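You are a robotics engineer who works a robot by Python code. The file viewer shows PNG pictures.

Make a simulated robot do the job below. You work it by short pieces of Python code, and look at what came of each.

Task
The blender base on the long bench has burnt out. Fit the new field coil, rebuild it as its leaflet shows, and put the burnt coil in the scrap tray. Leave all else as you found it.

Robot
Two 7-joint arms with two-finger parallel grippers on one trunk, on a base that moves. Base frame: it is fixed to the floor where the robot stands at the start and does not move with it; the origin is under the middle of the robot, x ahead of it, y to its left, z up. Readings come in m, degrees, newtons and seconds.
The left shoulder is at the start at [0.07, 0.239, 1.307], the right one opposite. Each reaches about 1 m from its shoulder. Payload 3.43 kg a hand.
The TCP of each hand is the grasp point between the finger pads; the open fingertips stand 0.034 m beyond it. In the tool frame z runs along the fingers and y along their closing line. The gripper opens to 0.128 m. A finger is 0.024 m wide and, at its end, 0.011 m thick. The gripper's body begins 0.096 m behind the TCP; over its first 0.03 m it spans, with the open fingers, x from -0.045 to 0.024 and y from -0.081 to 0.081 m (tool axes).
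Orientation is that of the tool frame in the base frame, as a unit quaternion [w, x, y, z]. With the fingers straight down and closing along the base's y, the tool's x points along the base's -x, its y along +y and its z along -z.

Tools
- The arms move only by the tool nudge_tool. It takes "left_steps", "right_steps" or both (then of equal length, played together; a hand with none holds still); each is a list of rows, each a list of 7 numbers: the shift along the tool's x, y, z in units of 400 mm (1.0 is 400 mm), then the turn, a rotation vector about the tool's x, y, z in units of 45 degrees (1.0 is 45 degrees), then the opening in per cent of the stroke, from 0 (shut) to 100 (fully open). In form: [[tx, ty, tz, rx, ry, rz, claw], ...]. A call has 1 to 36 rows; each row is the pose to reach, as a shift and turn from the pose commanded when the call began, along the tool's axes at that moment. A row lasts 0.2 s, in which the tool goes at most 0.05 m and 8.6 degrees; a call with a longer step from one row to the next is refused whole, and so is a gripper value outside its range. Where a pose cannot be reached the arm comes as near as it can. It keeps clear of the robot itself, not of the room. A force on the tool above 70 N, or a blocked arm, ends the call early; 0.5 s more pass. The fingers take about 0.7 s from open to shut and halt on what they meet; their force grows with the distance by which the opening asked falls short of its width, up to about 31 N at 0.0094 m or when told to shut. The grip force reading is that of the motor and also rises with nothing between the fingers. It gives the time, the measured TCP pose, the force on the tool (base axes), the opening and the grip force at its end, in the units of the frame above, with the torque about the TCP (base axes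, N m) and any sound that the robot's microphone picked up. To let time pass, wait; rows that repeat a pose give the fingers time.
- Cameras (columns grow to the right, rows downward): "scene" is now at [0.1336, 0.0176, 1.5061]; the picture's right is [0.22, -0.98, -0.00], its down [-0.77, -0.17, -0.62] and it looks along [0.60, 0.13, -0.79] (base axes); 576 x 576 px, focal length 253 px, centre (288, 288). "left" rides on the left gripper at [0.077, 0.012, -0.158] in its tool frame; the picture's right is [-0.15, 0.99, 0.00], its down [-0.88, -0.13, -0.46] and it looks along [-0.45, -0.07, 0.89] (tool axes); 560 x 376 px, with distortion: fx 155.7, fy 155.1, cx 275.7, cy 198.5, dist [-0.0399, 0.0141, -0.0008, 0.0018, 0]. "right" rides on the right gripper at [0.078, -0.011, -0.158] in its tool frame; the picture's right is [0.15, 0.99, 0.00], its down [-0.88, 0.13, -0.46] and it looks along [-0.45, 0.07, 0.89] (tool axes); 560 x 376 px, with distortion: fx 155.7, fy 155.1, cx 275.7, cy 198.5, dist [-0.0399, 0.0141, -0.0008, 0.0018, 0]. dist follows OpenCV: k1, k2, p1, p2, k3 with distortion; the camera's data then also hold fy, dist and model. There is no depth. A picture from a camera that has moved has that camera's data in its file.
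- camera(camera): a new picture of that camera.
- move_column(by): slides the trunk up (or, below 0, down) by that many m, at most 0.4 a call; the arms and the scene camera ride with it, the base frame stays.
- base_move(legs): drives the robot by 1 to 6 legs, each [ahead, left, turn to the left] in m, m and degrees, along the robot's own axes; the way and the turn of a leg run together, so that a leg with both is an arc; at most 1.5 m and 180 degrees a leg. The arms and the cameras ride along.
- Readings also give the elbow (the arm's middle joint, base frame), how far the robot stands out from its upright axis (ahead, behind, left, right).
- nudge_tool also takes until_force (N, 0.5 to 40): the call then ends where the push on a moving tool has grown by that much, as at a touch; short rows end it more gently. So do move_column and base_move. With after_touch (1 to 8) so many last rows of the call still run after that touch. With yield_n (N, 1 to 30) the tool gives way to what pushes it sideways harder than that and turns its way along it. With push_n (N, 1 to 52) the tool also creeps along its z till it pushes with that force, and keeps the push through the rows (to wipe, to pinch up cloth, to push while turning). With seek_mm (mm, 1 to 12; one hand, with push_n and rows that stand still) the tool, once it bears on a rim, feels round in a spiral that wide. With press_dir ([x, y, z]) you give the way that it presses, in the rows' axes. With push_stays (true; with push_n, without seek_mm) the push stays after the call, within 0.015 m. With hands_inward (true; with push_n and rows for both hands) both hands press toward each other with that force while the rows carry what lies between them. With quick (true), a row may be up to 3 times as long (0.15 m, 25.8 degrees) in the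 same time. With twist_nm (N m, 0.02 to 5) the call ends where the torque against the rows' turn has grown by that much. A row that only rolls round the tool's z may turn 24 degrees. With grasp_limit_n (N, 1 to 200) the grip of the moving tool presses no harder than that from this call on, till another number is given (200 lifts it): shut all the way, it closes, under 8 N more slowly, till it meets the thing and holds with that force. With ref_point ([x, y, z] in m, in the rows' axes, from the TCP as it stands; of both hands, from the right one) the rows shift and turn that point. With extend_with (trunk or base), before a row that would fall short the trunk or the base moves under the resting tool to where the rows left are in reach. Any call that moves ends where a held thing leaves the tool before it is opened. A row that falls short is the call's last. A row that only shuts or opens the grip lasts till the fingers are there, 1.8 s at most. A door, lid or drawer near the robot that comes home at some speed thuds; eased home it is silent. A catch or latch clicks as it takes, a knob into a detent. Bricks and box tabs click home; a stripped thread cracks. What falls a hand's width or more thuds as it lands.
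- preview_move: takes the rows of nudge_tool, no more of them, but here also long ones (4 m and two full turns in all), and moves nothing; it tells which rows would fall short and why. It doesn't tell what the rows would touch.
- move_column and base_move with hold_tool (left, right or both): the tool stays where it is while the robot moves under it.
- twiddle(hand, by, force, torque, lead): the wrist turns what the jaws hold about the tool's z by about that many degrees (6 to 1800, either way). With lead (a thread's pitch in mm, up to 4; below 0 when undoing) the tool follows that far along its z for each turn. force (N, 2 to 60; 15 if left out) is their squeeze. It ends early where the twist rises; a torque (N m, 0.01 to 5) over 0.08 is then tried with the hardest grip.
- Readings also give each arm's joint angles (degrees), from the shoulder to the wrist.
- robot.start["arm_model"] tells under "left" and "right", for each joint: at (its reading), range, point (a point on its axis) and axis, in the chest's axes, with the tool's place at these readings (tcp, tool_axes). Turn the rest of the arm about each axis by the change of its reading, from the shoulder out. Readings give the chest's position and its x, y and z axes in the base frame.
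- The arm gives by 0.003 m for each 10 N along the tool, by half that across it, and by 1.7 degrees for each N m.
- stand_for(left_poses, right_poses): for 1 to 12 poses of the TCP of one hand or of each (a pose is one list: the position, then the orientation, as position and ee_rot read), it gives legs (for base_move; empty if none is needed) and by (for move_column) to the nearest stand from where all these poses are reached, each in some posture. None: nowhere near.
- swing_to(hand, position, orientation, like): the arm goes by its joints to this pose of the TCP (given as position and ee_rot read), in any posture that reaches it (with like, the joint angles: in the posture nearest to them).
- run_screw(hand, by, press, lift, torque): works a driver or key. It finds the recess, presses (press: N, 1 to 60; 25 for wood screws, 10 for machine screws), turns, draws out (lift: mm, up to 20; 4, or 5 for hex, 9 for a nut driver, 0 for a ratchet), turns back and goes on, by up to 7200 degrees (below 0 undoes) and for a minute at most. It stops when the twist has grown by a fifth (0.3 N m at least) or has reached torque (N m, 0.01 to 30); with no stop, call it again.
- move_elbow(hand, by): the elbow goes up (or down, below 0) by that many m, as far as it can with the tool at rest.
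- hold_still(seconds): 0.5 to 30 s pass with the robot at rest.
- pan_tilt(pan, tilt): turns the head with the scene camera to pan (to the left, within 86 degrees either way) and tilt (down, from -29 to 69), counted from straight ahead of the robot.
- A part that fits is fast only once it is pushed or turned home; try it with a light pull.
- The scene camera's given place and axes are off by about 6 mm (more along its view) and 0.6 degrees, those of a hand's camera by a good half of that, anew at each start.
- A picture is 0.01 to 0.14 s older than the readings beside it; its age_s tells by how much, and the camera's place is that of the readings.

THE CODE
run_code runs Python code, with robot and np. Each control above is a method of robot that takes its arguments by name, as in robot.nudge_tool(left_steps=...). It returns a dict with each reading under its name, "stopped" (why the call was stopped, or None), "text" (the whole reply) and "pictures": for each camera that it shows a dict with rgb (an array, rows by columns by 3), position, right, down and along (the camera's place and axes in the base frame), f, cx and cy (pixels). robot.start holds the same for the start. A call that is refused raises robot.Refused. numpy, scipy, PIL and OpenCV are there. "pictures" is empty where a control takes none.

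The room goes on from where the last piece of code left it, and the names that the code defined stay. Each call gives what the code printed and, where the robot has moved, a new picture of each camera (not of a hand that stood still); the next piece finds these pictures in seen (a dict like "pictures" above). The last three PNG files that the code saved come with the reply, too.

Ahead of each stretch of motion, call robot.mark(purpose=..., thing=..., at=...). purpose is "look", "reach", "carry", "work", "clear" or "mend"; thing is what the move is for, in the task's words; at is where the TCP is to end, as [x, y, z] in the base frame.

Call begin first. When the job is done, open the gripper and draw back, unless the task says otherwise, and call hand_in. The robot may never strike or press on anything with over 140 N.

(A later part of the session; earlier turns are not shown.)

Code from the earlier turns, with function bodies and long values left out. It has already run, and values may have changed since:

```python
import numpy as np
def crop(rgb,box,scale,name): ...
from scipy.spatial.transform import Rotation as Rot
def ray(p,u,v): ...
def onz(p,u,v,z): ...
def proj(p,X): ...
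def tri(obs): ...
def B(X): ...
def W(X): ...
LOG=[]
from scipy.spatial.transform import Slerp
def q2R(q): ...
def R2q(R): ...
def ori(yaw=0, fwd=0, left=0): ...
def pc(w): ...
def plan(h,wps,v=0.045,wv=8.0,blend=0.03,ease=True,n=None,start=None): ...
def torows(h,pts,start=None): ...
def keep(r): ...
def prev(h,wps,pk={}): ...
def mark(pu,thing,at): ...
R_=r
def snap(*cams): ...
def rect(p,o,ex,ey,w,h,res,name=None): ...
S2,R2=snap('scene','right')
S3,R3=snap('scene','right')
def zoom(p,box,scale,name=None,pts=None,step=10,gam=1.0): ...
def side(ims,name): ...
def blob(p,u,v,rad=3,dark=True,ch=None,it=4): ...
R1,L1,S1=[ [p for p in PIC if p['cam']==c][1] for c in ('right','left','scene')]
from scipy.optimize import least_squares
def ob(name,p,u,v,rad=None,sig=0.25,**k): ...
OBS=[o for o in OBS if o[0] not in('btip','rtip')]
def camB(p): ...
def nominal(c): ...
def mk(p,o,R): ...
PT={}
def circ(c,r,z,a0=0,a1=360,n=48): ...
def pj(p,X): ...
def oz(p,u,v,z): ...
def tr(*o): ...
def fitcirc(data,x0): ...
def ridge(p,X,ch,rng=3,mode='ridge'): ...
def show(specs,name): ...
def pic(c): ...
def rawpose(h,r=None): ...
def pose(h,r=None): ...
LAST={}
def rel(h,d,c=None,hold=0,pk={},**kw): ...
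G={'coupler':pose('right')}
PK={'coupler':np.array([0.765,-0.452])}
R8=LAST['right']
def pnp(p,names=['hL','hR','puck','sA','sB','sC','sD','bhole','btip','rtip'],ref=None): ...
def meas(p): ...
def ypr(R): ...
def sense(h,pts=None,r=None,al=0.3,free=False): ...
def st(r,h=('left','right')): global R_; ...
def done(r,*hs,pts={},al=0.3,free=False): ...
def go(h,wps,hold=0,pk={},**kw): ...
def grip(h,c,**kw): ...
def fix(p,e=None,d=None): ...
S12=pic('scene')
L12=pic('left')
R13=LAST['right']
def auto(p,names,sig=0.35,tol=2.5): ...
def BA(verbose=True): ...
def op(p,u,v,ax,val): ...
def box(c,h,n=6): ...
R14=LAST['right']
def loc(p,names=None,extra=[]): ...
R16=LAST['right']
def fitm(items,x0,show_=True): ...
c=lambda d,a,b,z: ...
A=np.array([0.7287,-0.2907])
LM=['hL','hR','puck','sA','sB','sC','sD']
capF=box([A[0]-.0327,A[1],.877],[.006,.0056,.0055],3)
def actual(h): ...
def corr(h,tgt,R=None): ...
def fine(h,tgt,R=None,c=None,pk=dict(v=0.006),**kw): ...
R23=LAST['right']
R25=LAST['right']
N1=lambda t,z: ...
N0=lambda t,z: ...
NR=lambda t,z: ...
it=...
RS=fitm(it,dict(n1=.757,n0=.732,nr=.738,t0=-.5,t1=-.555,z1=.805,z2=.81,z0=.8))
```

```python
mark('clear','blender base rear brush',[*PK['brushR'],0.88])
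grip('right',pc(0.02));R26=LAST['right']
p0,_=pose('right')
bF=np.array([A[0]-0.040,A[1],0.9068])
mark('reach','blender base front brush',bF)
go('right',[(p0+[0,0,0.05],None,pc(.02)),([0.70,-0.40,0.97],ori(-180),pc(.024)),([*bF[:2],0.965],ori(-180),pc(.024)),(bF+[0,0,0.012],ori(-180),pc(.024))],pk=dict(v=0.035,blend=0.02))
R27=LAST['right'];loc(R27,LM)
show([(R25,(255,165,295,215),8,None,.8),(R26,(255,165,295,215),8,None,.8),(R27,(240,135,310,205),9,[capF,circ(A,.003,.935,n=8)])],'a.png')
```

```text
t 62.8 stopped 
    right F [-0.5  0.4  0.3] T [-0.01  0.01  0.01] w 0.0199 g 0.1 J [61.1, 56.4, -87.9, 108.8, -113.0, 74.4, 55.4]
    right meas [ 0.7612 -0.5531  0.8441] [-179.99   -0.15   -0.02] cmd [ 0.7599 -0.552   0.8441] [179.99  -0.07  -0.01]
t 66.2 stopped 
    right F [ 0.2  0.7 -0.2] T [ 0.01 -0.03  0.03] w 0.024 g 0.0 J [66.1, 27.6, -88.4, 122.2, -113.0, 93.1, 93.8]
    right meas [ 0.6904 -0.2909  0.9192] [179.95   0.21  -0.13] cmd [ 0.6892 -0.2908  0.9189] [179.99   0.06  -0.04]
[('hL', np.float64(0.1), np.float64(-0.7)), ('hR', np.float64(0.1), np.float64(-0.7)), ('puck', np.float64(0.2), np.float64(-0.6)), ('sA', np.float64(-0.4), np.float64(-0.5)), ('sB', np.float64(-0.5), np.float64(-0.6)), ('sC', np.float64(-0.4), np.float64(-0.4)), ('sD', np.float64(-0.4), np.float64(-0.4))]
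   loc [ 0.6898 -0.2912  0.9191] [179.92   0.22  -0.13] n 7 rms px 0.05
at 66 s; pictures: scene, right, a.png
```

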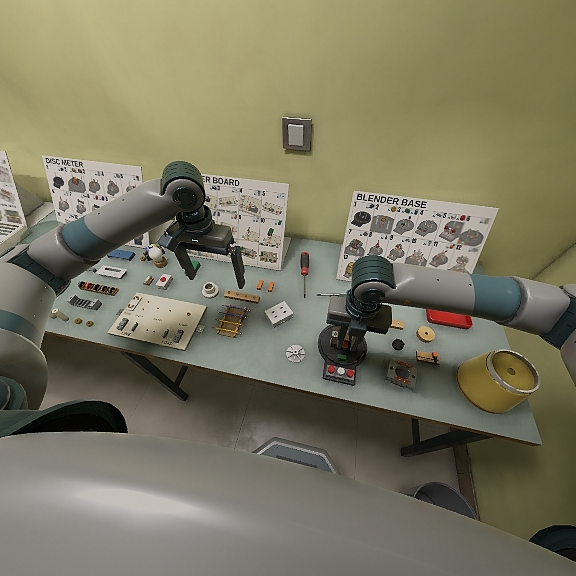

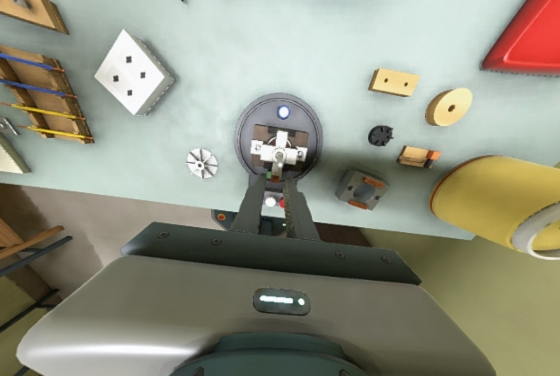

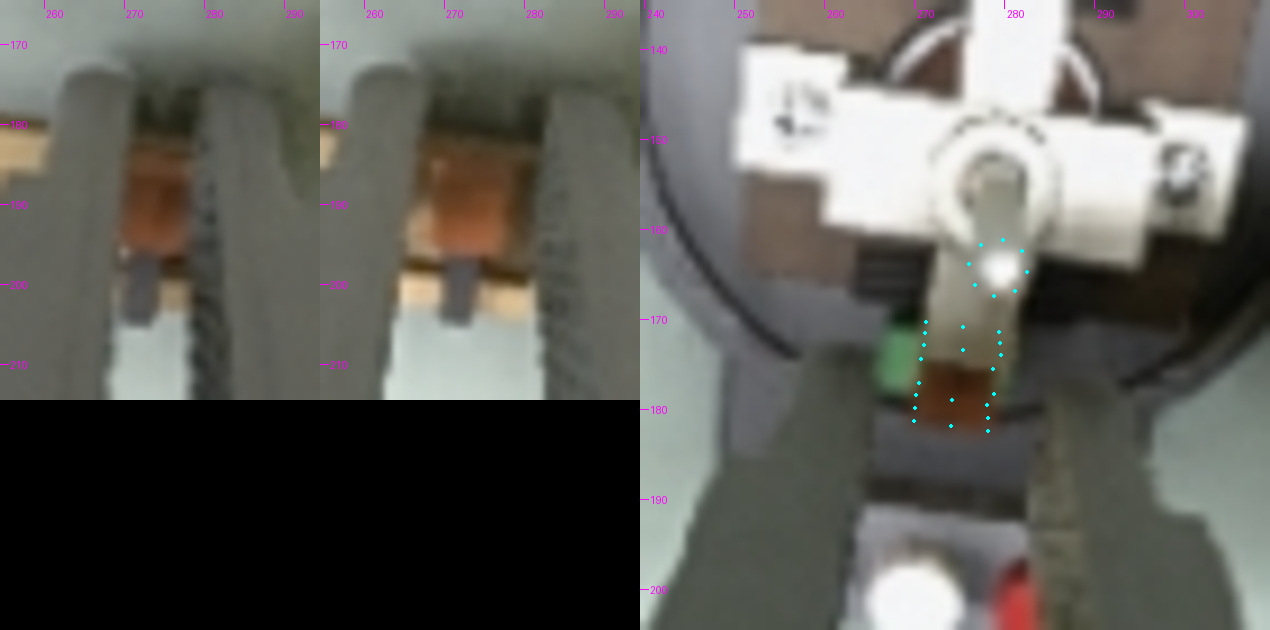

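```python
bF[1]=-0.2911
fine('right',bF,ori(-180),pc(.02))
grip('right',0)
R28=LAST['right'];G['brushF']=loc(R28,LM)
mark('work','blender base front brush',bF+[-0.028,0,0])
rel('right',[-0.028,0,0],pk=dict(v=0.003),until_force=12)
R29=LAST['right'];L29=pic('left');loc(R29,LM)
show([(R28,(250,150,300,200),9,[capF],.7),(R29,(250,145,300,195),9,None,.7),(L29,(60,135,125,185),9,None)],'a.png')
```

```text
t 68.4 stopped 
    right F [ 0.3 -0.6  0.2] T [-0.01  0.05  0.  ] w 0.0207 g 0.2 J [64.9, 27.5, -89.3, 121.9, -115.2, 92.4, 93.9]
    right meas [ 0.687  -0.2899  0.9059] [179.97  -0.21   0.  ] cmd [ 0.6878 -0.2905  0.9064] [-179.96   -0.17    0.07]
t 69.0 stopped 
    right F [ 0.4 -1.  -0.3] T [-0.04  0.03  0.04] w 0.0108 g 31.1 J [64.9, 27.4, -89.2, 121.8, -115.1, 92.5, 93.9]
    right meas [ 0.6869 -0.2898  0.9064] [179.92  -0.22  -0.07] cmd [ 0.6877 -0.2904  0.9064] [-179.97   -0.18    0.05]
[('hL', np.float64(0.1), np.float64(0.1)), ('hR', np.float64(0.1), np.float64(0.1)), ('puck', np.float64(0.1), np.float64(-0.0)), ('sA', np.float64(-0.7), np.float64(0.2)), ('sB', np.float64(-0.7), np.float64(0.2)), ('sC', np.float64(-0.7), np.float64(0.2)), ('sD', np.float64(-0.7), np.float64(0.1))]
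   loc [ 0.6872 -0.29    0.9058] [179.9   -0.21  -0.08] n 7 rms px 0.05
t 71.8 stopped 
    right F [-0.3  0.3  0.6] T [-0.03 -0.01  0.01] w 0.0108 g 31.1 J [63.6, 27.6, -89.8, 126.1, -116.5, 94.0, 97.8]
    right meas [ 0.6602 -0.2911  0.9061] [180.    -0.26  -0.09] cmd [ 0.6598 -0.2906  0.9063] [-179.98   -0.2     0.01]
[('hL', np.float64(0.1), np.float64(-0.7)), ('hR', np.float64(0.1), np.float64(-0.7)), ('puck', np.float64(0.5), np.float64(-0.9)), ('sA', np.float64(-1.0), np.float64(0.1)), ('sB', np.float64(-1.0), np.float64(0.0)), ('sC', np.float64(-0.9), np.float64(0.1)), ('sD', np.float64(-0.9), np.float64(0.1))]
   loc [ 0.6602 -0.2915  0.9056] [179.89  -0.25  -0.08] n 7 rms px 0.08
at 72 s; pictures: scene, right, a.png
```

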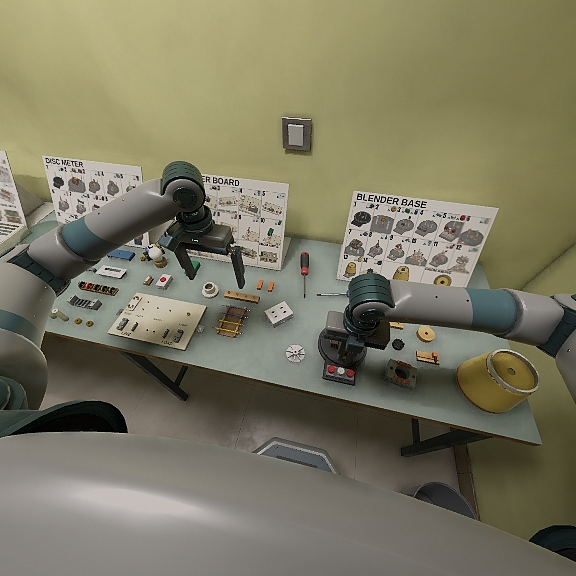

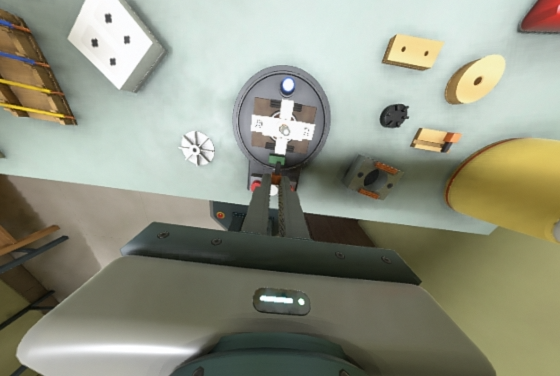

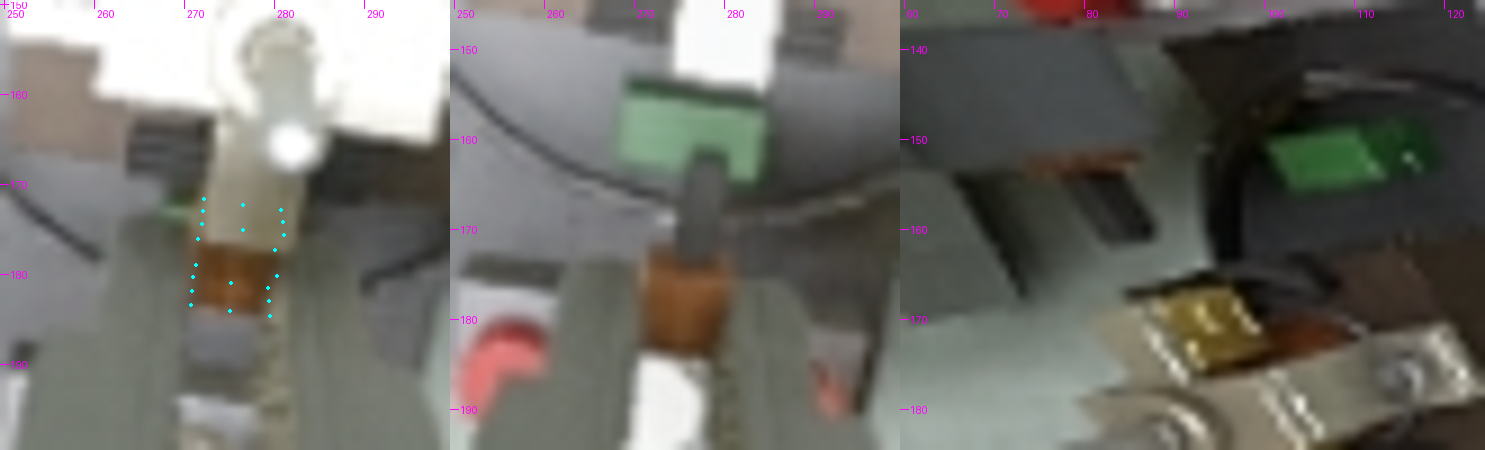

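```python
PK['brushF']=np.array([0.7602,-0.517])
p0,R0=pose('right')
mark('carry','blender base front brush',[*PK['brushF'],0.8435])
wps=[(p0+[0.0,-0.05,0.02],ori(-145)),([0.705,-0.44,0.925],ori(-80)),([*PK['brushF'],0.895],ori(-10)),([*PK['brushF'],0.853],ori(0))]
go('right',wps,pk=dict(v=0.025,blend=0.03))
R30=LAST['right'];loc(R30,['cL','cR'])
rest=np.vstack([box([(RS['n1']+.742)/2,(RS['t0']+RS['t1'])/2,RS['z1']],[(RS['n1']-.742)/2,.03,0],6),box([(RS['n0']+RS['nr'])/2,(RS['t0']+RS['t1'])/2,RS['z2']],[(RS['nr']-RS['n0'])/2,.03,0],6)])
show([(R30,(225,145,305,205),12,[rest],0.8)],'a.png')
```

```text
t 77.2 stopped 
    right F [ 0.1 -1.5  0. ] T [0.01 0.02 0.01] w 0.0108 g 30.6 J [78.4, 51.3, -111.1, 110.6, -109.2, 64.9, -114.8]
    right meas [ 0.7585 -0.5172  0.8512] [-0.01 -0.   -0.06] cmd [ 0.7597 -0.5171  0.8525] [-0.   -0.   -0.02]
[('cL', np.float64(-1.0), np.float64(-0.5)), ('cR', np.float64(-0.5), np.float64(-0.4))]
   loc [ 0.7587 -0.5166  0.8516] [-0.01 -0.   -0.05] n 2 rms px 0.21
at 77 s; pictures: scene, right, a.png
```

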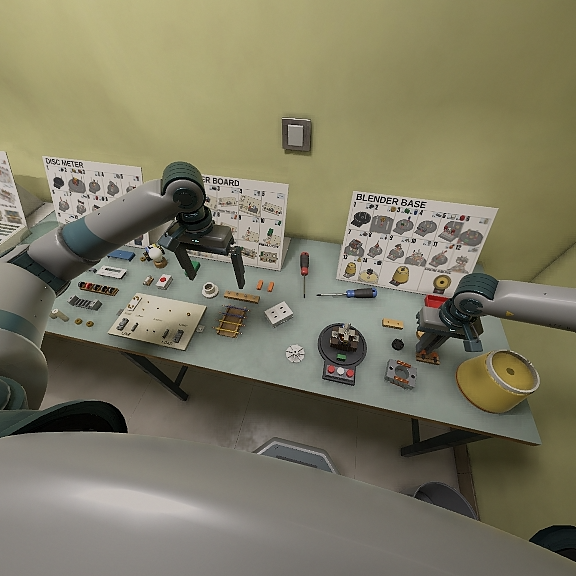

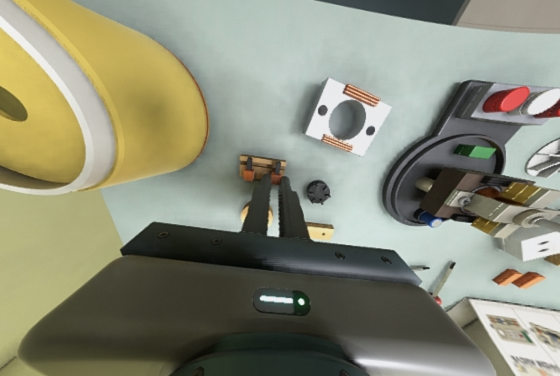

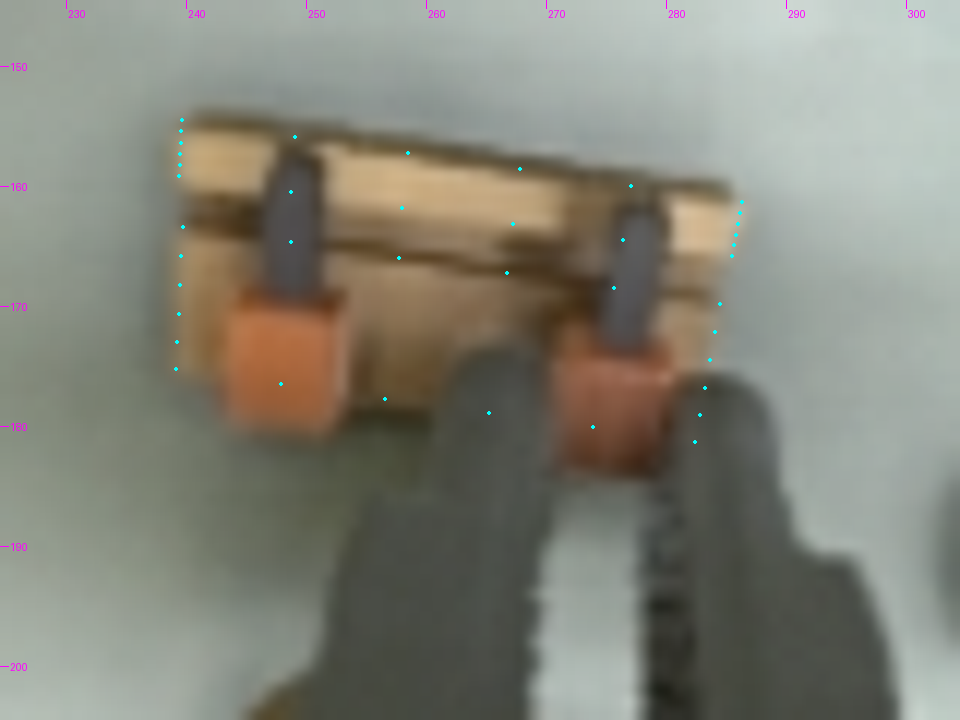

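```python
rel('right',[0.0012,0,-0.014],pk=dict(v=0.0015,ease=False),until_force=3)
R31=LAST['right'];G['brushF_park']=loc(R31,['cL','cR'])
side([zoom(R23,(205,50,380,105),8)],'a.png')
side([zoom(R14,(210,0,395,50),8)],'b.png')
side([zoom(R1,(295,148,405,185),12)],'c.png')
```

```text
t 79.3 stopped stopped in row 8 (right hand): the force on the tool changed by as much as was asked; the 
    right F [-0.  -0.5  1.1] T [0.02 0.02 0.  ] w 0.0108 g 31.0 J [77.7, 50.9, -111.1, 109.6, -109.4, 64.4, -115.1]
    right meas [ 0.7612 -0.5167  0.8436] [-0.04  0.04 -0.06] cmd [ 0.7607 -0.517   0.8436] [-0.01  0.01 -0.03]
[('cL', np.float64(-0.2), np.float64(0.2)), ('cR', np.float64(0.5), np.float64(0.1))]
   loc [ 0.7611 -0.5169  0.8437] [-0.03  0.04 -0.06] n 2 rms px 0.22
at 79 s; pictures: scene, right, a.png, b.png, c.png
```

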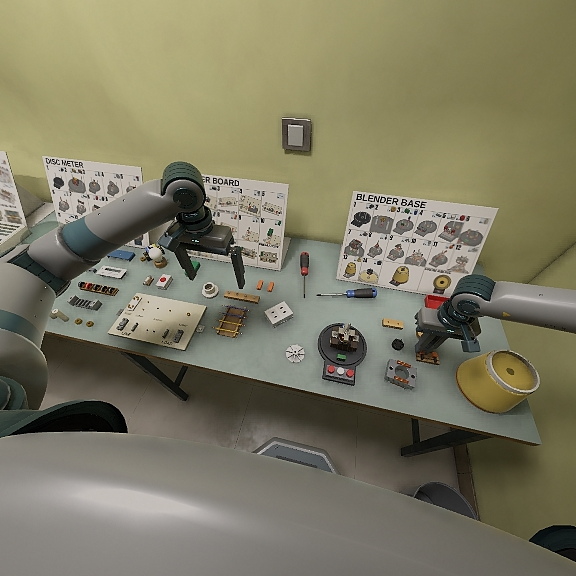

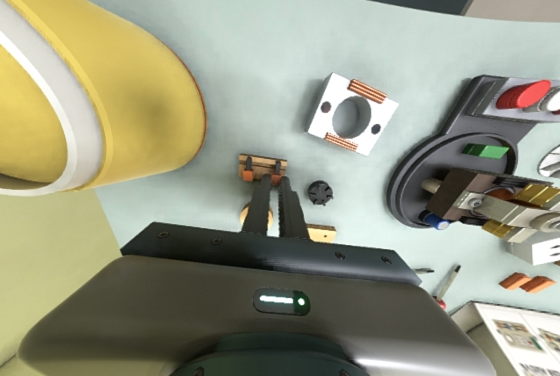

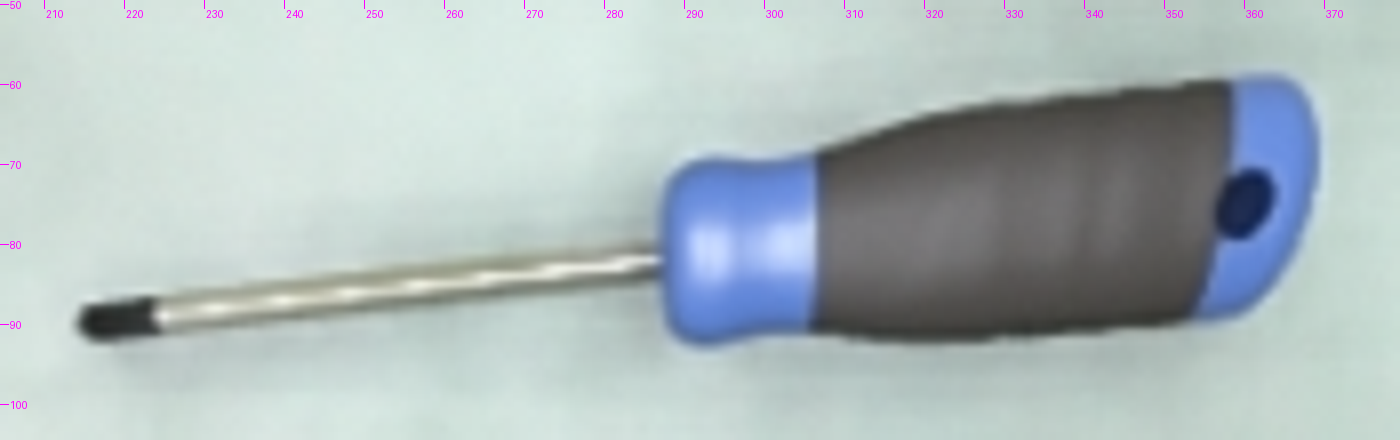

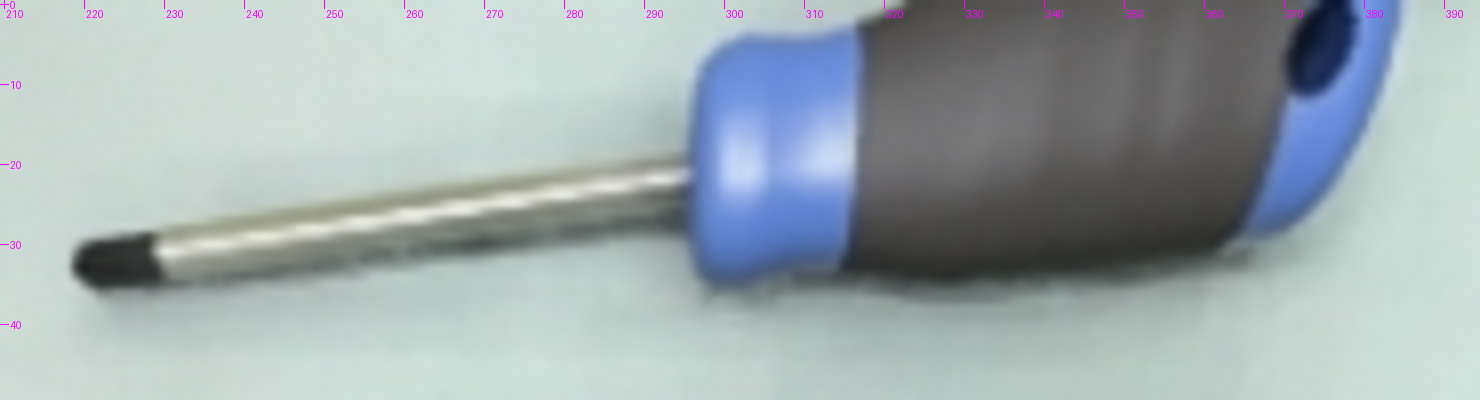

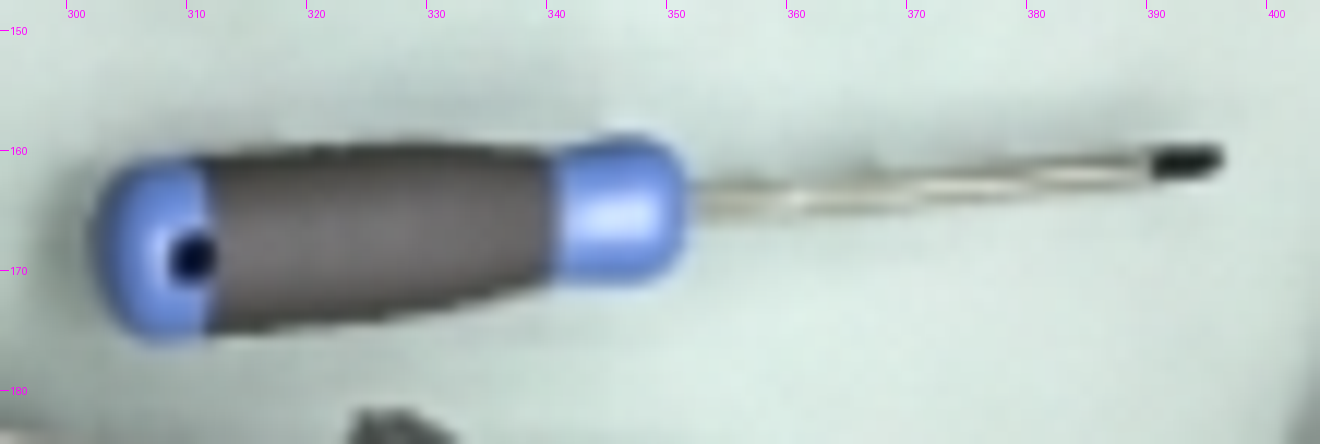

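```python
tip,e=tr((R23,214,89.7),(R14,218.3,32.4),(R1,396.4,160.6),(R2,109,205.4),(R3,235.6,56.8));print('tip',tip,e)
blk,e=tr((R23,224.3,88.7),(R14,229.3,31.4),(R1,390.2,161.1),(R2,117,205),(R3,243,56.4));print('black',blk,e)
col,e=tr((R23,287,81.8),(R14,295.8,22),(R1,352,164.3),(R3,289.3,51.7));print('collar',col,e)
but,e=tr((R23,367.5,74.2),(R1,302,168.3),(R3,348,42.5),(R2,231,195.5));print('butt',but,e)
print(np.linalg.norm(but-tip),np.linalg.norm(col-tip),(but-tip)/np.linalg.norm(but-tip))
def tube(tip,d,prof,n=16):
    d=d/np.linalg.norm(d);a=np.cross(d,[0.3,0.2,1]);a/=np.linalg.norm(a);b=np.cross(d,a);an=np.linspace(0,2*np.pi,n,endpoint=False)
    return np.vstack([tip+d*s+r*(np.cos(an)[:,None]*a+np.sin(an)[:,None]*b) for s,r in prof])
prof=[(0,0.0002),(.012,.0025),(.1,.0025),(.106,.012),(.123,.011),(.145,.0148),(.165,.015),(.19,.015),(.2,.008)]
d=(but-tip)/np.linalg.norm(but-tip)
show([(R23,(205,50,380,105),8,[tube(tip,d,prof)])],'a.png')
show([(R1,(295,148,405,185),12,[tube(tip,d,prof)])],'b.png')
```

```text
tip [ 0.8968 -0.1888  0.8054] [0.0003, 0.0003, 0.0008, 0.0003, 0.0002]
black [ 0.8993 -0.2036  0.8078] [0.0007, 0.0003, 0.0005, 0.0005, 0.0007]
collar [ 0.9165 -0.2881  0.8171] [0.0017, 0.0008, 0.0004, 0.0018]
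butt [ 0.9406 -0.3883  0.8186] [0.0008, 0.0008, 0.0011, 0.0012]
0.2046183568298211 0.10186357657451135 [ 0.2141 -0.9747  0.0643]
at 79 s; pictures: a.png, b.png
```

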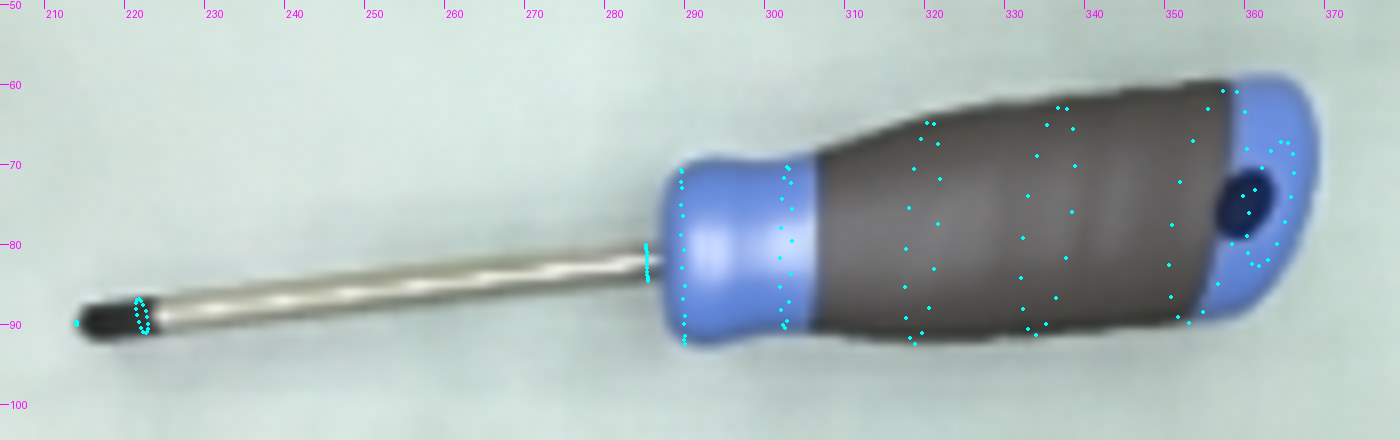

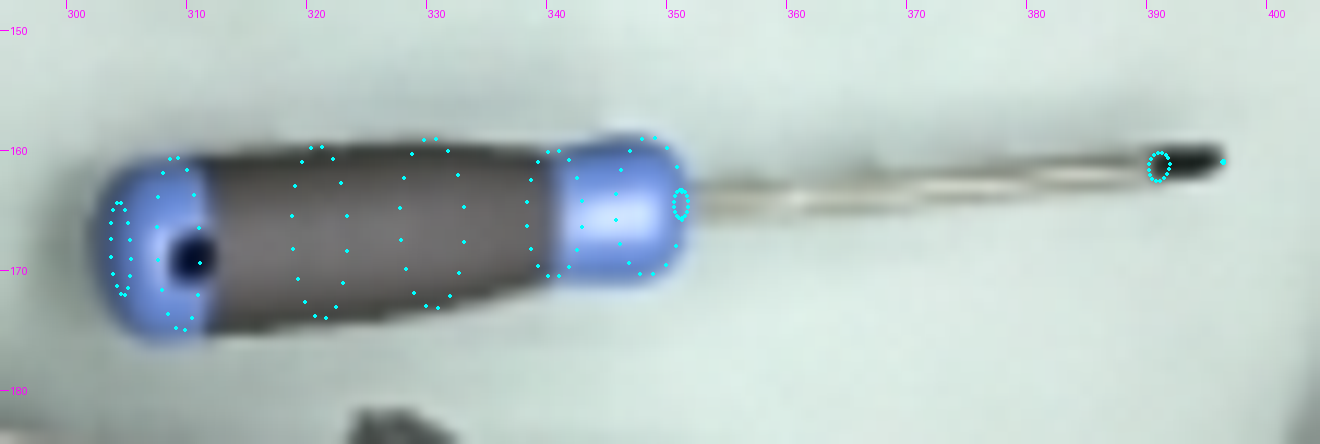

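```python
DT=np.array([0.8968,-0.1888,0.8058]);DD=np.array([0.2141,-0.9747,0.060]);DD/=np.linalg.norm(DD)
print('leaflet edge',oz(R23,300,23.5,.80),oz(R2,157,161,.80))
xa=-DD;za=np.array([0,0,-1.]);za=za-xa*(za@xa);za/=np.linalg.norm(za);Rpick=Rot.from_matrix(np.stack([xa,np.cross(za,xa),za],1))
Ppick=DT+DD*0.116-za*0.0238;print(Ppick,ypr(Rpick))
mark('clear','blender base front brush',[*PK['brushF'],0.88])
grip('right',pc(0.02));R32=LAST['right']
p0,_=pose('right')
mark('reach','screwdriver',Ppick)
go('right',[(p0+[0,0,0.05],None,pc(.02)),([0.89,-0.36,0.925],ori(-62),pc(.044)),(Ppick+[0,0,0.06],Rpick,pc(.044)),(Ppick+[0,0,0.022],Rpick,pc(.044))],pk=dict(v=0.035,blend=0.02))
R33=LAST['right'];loc(R33,['sA','sB','sC','sD'])
show([(R32,(235,150,295,195),8,None,.8),(R33,(235,50,325,250),5,[tube(DT,DD,prof)])],'a.png')
```

```text
leaflet edge [ 0.9819 -0.2938  0.8   ] [ 0.9853 -0.2443  0.8   ]
[ 0.9213 -0.3005  0.8365] [-77.63  -0.74  -3.36]
t 79.8 stopped 
    right F [0.2 0.5 0. ] T [-0.01 -0.01  0.04] w 0.02 g 0.1 J [77.7, 50.8, -111.1, 109.6, -109.4, 64.4, -115.1]
    right meas [ 0.7607 -0.5166  0.8431] [-0.05  0.14 -0.1 ] cmd [ 0.7607 -0.5169  0.8435] [-0.02  0.02 -0.04]
t 83.6 stopped 
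    right F [-0.   0.4  0. ] T [ 0.   -0.01  0.02] w 0.0441 g 0.3 J [76.2, 15.5, -100.7, 71.9, -101.2, 74.9, -42.9]
    right meas [ 0.9237 -0.2998  0.861 ] [-77.28  -0.61  -3.52] cmd [ 0.9221 -0.3003  0.8593] [-77.53  -0.7   -3.41]
[]
Traceback (most recent call last):
  File "code46", line 11, in <module>
    R33=LAST['right'];loc(R33,['sA','sB','sC','sD'])
                      ~~~^^^^^^^^^^^^^^^^^^^^^^^^^^^
  File "code29", line 7, in loc
    X=W(np.array([PT[o[0]] for o in obs]));UV=np.array([o[2:4] for o in obs]);SG=np.array([[o[4]] for o in obs])*0.7
  File "code4", line 8, in W
    def W(X): return np.asarray(X)@RB.T
                     ~~~~~~~~~~~~~^~~~~
ValueError: matmul: Input operand 1 has a mismatch in its core dimension 0, with gufunc signature (n?,k),(k,m?)->(n?,m?) (size 3 is different from 0)
at 84 s; pictures: scene, right
```

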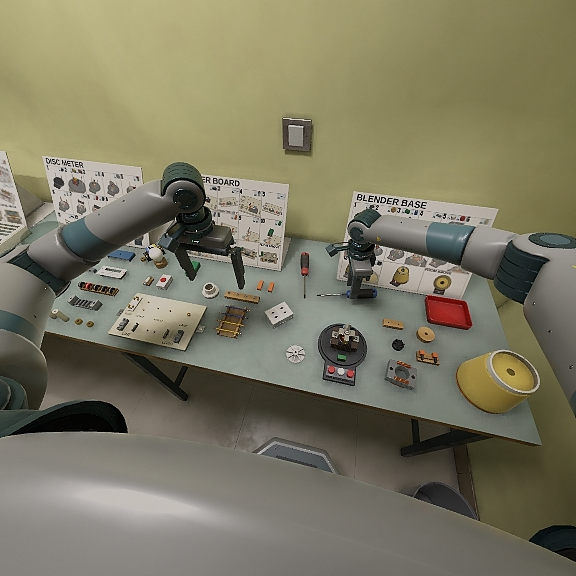

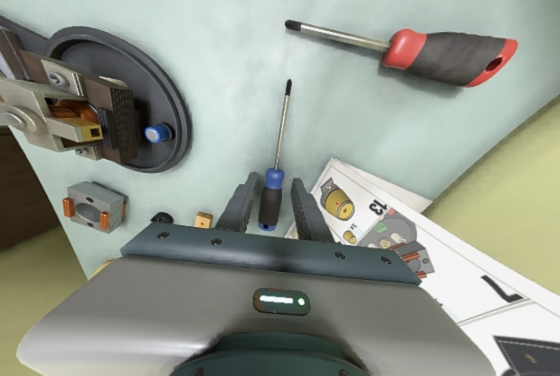

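```python
R33=LAST['right']
ob('cap',R33,152.7,133.5,sig=.6);print(pj(R33,PT['cap']),pj(R33,PT['btip']),pj(R33,PT['rtip']))
show([(R32,(235,150,295,195),8,None,.8),(R33,(235,65,325,245),5,[tube(DT,DD,prof)])],'a.png')
show([(R33,(0,25,200,180),7,None,.8)],'b.png')
```

```text
[[150.246 134.17 ]] [[287.1267  85.7829]] [[291.6508  23.8489]]
at 84 s; pictures: a.png, b.png
```

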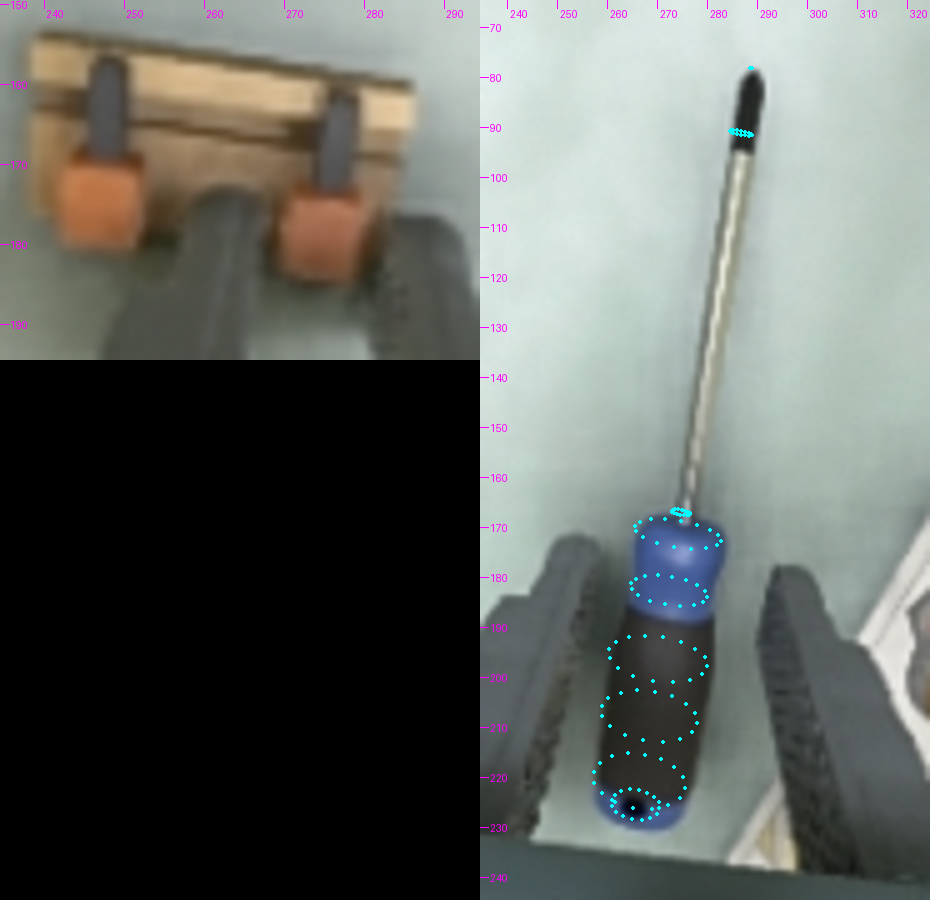

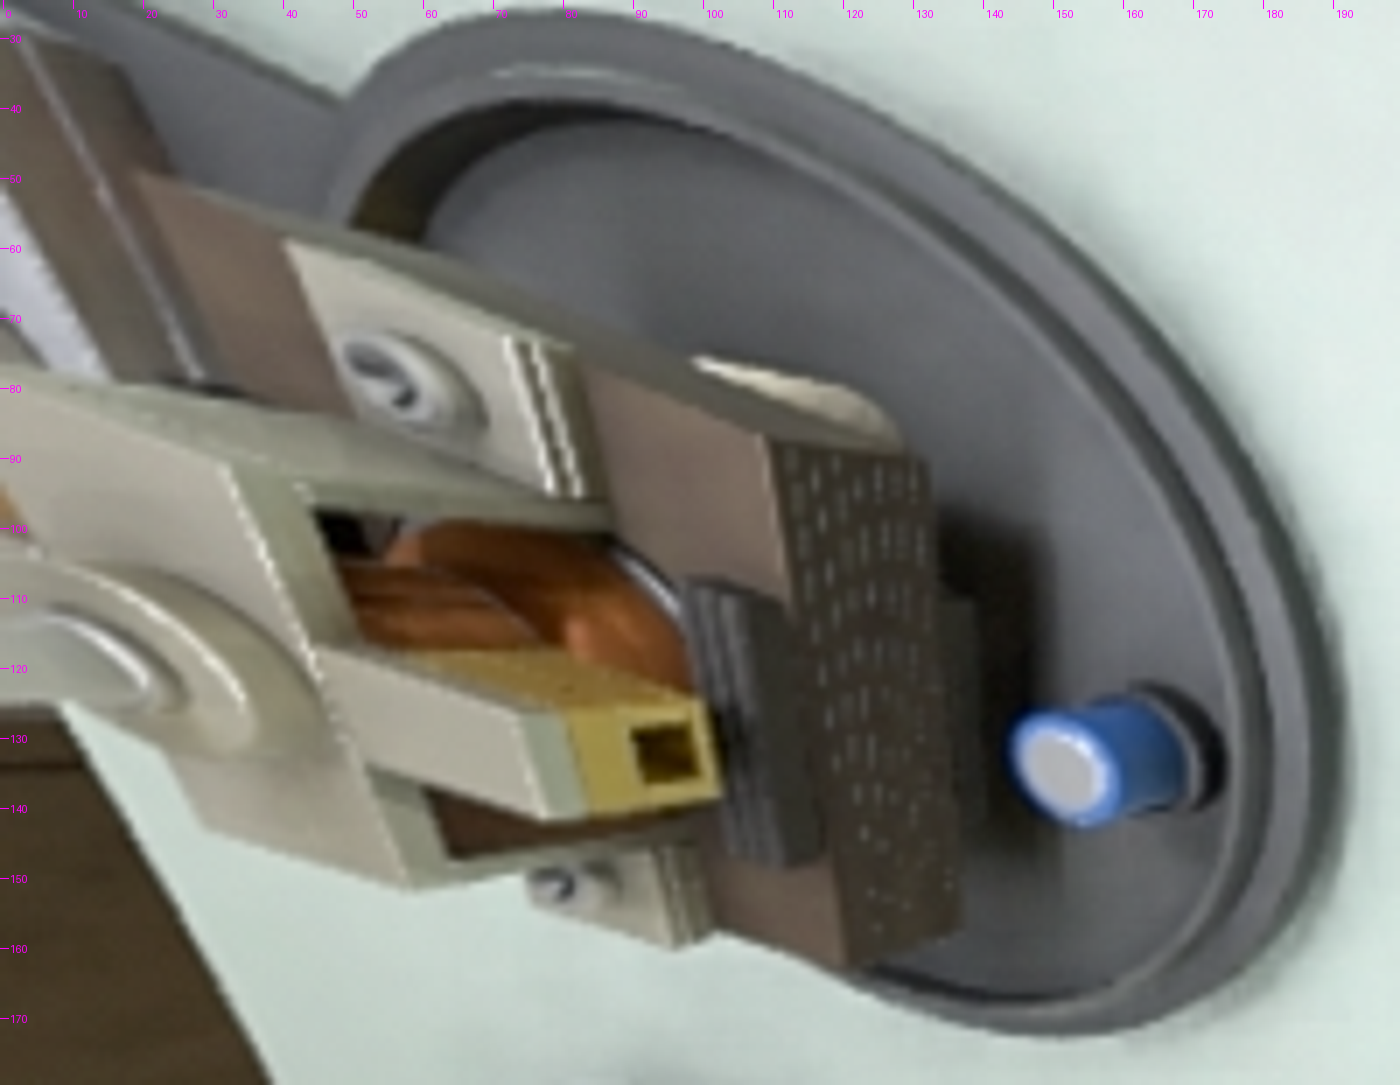

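```python
OBS.pop();ob('cap',R33,151.6,135.2,sig=.5)
go('right',[(Ppick+[0.0003,0,0.0003],Rpick,pc(.036))],pk=dict(v=0.008))
grip('right',0)
R34=LAST['right'];G['driver']=meas(R34)
def Rpres(phi):
    z=np.array([np.cos(np.radians(phi)),np.sin(np.radians(phi)),0]);x=np.array([0,0,-1.]);return Rot.from_matrix(np.stack([x,np.cross(z,x),z],1))
sense('left')
for phi,ax,zt in [(30,[0.86,-0.13],1.03),(45,[0.87,-0.14],1.03),(20,[0.86,-0.12],1.02)]:
    Rp=Rpres(phi);Pp=np.array([*ax,zt])-Rp.apply([0,0,0.0238])
    p0,R0=pose('right')
    print(phi,np.degrees((R0.inv()*Rp).magnitude()))
    prev('right',[(p0+[-0.005,0,0.06],R0),(Pp+[0.0,-0.06,0],Slerp([0,1],Rot.concatenate([R0,Rp]))(0.6)),(Pp,Rp)])
    prev('left',[([ax[0]-0.02,ax[1]+0.08,zt+0.13],ori(phi-90)),([*ax,zt+0.13],ori(phi-90)),([*ax,zt+0.053],ori(phi-90))])
show([(R34,(235,50,325,245),5,[tube(DT,DD,prof)])],'a.png')
```

```text
t 85.3 stopped 
    right F [1.  0.2 0.7] T [-0.01  0.03  0.01] w 0.0362 g 0.1 J [74.3, 14.9, -101.3, 70.2, -102.5, 73.0, -42.6]
    right meas [ 0.9208 -0.2996  0.8365] [-77.88  -0.75  -3.58] cmd [ 0.9214 -0.3002  0.8367] [-77.71  -0.74  -3.43]
t 85.9 stopped 
    right F [0.6 0.1 0.6] T [-0.01  0.01 -0.01] w 0.0263 g 30.8 J [74.2, 15.1, -101.1, 70.1, -102.2, 72.9, -43.1]
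    right meas [ 0.9211 -0.3002  0.8367] [-77.88  -0.68  -3.05] cmd [ 0.9213 -0.3002  0.8367] [-77.72  -0.74  -3.39]
    left meas [0.7499 0.0719 1.0194] [ 0.07  0.16 -0.06] cmd [0.7499 0.0719 1.0194] [ 0.07  0.16 -0.06]
30 129.1240587097777
20 rows; right hand would fall short: row 16, 17, 18, 19, 20 (row 16: joint 3, 5 at its end (1 is at the shoulder); short by 0.008 m and 9.0 degrees; another posture of the arm reaches the last pose; with extend_with the robot looks for a place from which the rows are in reach)
14 rows; every row is in reach
45 139.1343751913196
21 rows; right hand would fall short: row 14, 15, 16, 17, 18, 19, 20, 21 (row 14: joint 3, 5 at its end (1 is at the shoulder); short by 0.008 m and 8.0 degrees; another posture of the arm reaches the last pose; with extend_with the robot looks for a place from which the rows are in reach)
12 rows; every row is in reach
20 122.74054807455734
19 rows; right hand would fall short: row 17, 18, 19 (row 17: joint 3, 5 at its end (1 is at the shoulder); short by 0.01 m and 10.0 degrees; another posture of the arm reaches the last pose; with extend_with the robot looks for a place from which the rows are in reach)
15 rows; every row is in reach
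at 86 s; pictures: scene, right, a.png
```

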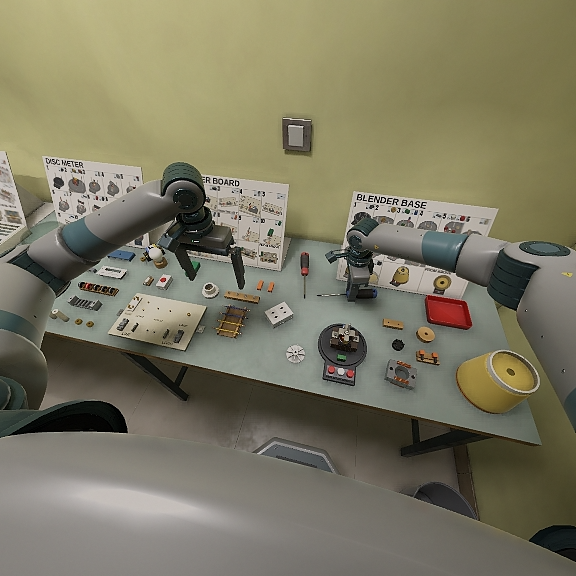

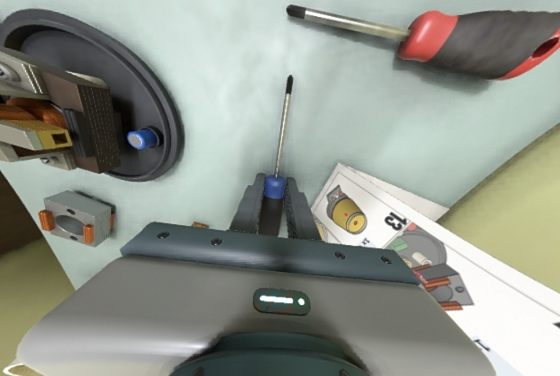

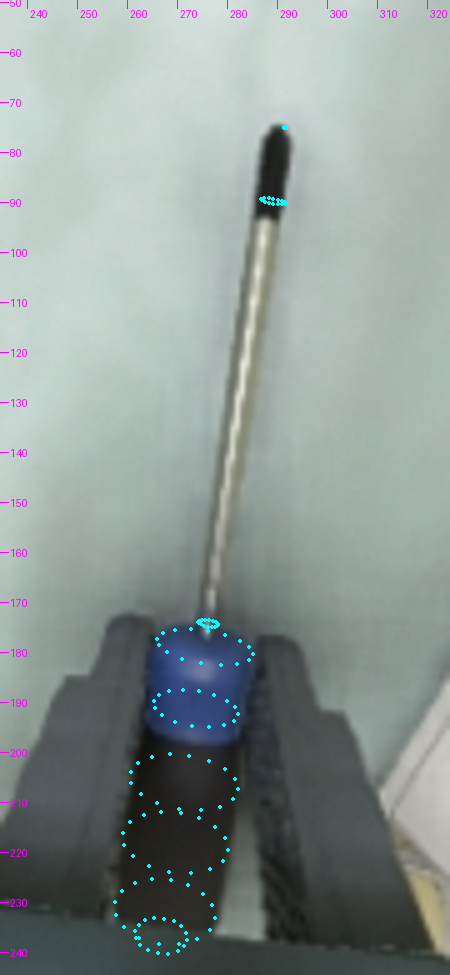

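```python
AM=robot.start['arm_model']
def chest():
    return B(R_['chest position']),Rot.from_matrix(np.stack([B(a) for a in R_['chest axes']],1))
def fk(h,q,full=False,ch=None):
    m=AM[h];R=Rot.identity();t=np.zeros(3);pts=[]
    for i in range(7):
        pt=np.array(m['point'][i]);pts.append(R.apply(pt)+t)
        Ri=Rot.from_rotvec(np.array(m['axis'][i])/np.linalg.norm(m['axis'][i])*np.radians(q[i]-m['at'][i]))
        t=t+R.apply(pt-Ri.apply(pt));R=R*Ri
    c,Rc=ch or chest()
    p=c+Rc.apply(R.apply(m['tcp'])+t);Rt=Rc*R*Rot.from_matrix(np.array(m['tool_axes']).T)
    return (p,Rt,c+Rc.apply(np.array(pts))) if full else (p,Rt)
def ik(h,p,R,q0,w=0.002):
    lo,hi=np.array(AM[h]['range']).T;ch=chest()
    def f(q):
        a,Ra=fk(h,q,ch=ch);return np.r_[(a-p)*100,(Ra*R.inv()).as_rotvec()*20,(q-q0)*w]
    s=least_squares(f,np.clip(q0,lo+3.1,hi-3.1),bounds=(lo+3,hi-3));return s.x,np.linalg.norm(s.fun[:6])
qn=np.array(R_['right_joint angles']);print(fk('right',qn)[0],ypr(fk('right',qn)[1]),B(R_['right_elbow']),fk('right',qn,1)[2][3])
for phi in (30,45,60,75,90):
  for ax in ([0.88,-0.14],[0.90,-0.22]):
    Rp=Rpres(phi);Pp=np.array([*ax,1.03])-Rp.apply([0,0,0.0238])
    for q0 in ([60,25,-70,100,-100,-15,-130],[60,25,-70,100,-30,30,160]):
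        q,e=ik('right',Pp,Rp,np.array(q0,float));print(phi,ax,q.round(0),round(e,2),fk('right',q,1)[2][3].round(2))
```

```text
[ 0.9175 -0.2998  0.8403] [-77.94  -0.85  -3.04] [ 0.7199 -0.5404  1.1911] [ 0.7204 -0.5389  1.1922]
30 [0.88, -0.14] [  18.   14.  -38.  112. -161.   29. -169.] 5.4 [ 0.47 -0.54  0.92]
30 [0.88, -0.14] [ 48.  24. -87. 113. -40. -58.  88.] 0.0 [ 0.62 -0.61  1.04]
30 [0.9, -0.22] [  15.   19.  -33.  114. -161.   27. -169.] 3.25 [ 0.45 -0.58  0.92]
30 [0.9, -0.22] [ 48.  35. -85. 115. -42. -50.  94.] 0.0 [ 0.59 -0.68  1.07]
45 [0.88, -0.14] [  21.   18.  -43.  111. -161.   22. -169.] 0.82 [ 0.49 -0.57  0.94]
45 [0.88, -0.14] [ 53.  31. -90. 111. -44. -37. 100.] 0.0 [ 0.62 -0.65  1.08]
45 [0.9, -0.22] [  23.   29.  -44.  111. -161.   16. -162.] 0.0 [ 0.49 -0.64  0.97]
45 [0.9, -0.22] [ 51.  40. -85. 111. -50. -28. 107.] 0.0 [ 0.59 -0.71  1.1 ]
60 [0.88, -0.14] [  38.   30.  -63.  104. -145.    6. -168.] 0.0 [ 0.57 -0.65  1.02]
60 [0.88, -0.14] [ 50.  34. -81. 104. -63. -11. 118.] 0.0 [ 0.61 -0.67  1.08]
60 [0.9, -0.22] [  47.   41.  -74.  102. -135.   -6. -169.] 0.0 [ 0.57 -0.72  1.09]
60 [0.9, -0.22] [ 35.  37. -56. 102. -64.  10. 113.] 0.0 [ 0.54 -0.69  1.03]
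75 [0.88, -0.14] [  66.   33.  -98.   93. -139.  -21. -156.] 0.0 [ 0.66 -0.66  1.15]
75 [0.88, -0.14] [ 39.  28. -56.  93. -55.  26. 103.] 0.0 [ 0.58 -0.63  1.02]
75 [0.9, -0.22] [  70.   39. -103.   90. -145.  -31. -147.] 0.0 [ 0.64 -0.71  1.18]
75 [0.9, -0.22] [ 37.  33. -50.  90. -47.  35.  97.] 0.0 [ 0.56 -0.67  1.03]
90 [0.88, -0.14] [  75.   27. -112.   79. -151.  -43. -137.] 0.0 [ 0.7  -0.63  1.2 ]
90 [0.88, -0.14] [ 45.  24. -56.  79. -43.  48.  92.] 0.0 [ 0.61 -0.61  1.04]
90 [0.9, -0.22] [  76.   33. -112.   75. -156.  -52. -132.] 0.0 [ 0.68 -0.66  1.21]
90 [0.9, -0.22] [ 45.  29. -53.  75. -39.  57.  89.] 0.0 [ 0.61 -0.64  1.06]
at 86 s; pictures: none, as the robot has not moved
```

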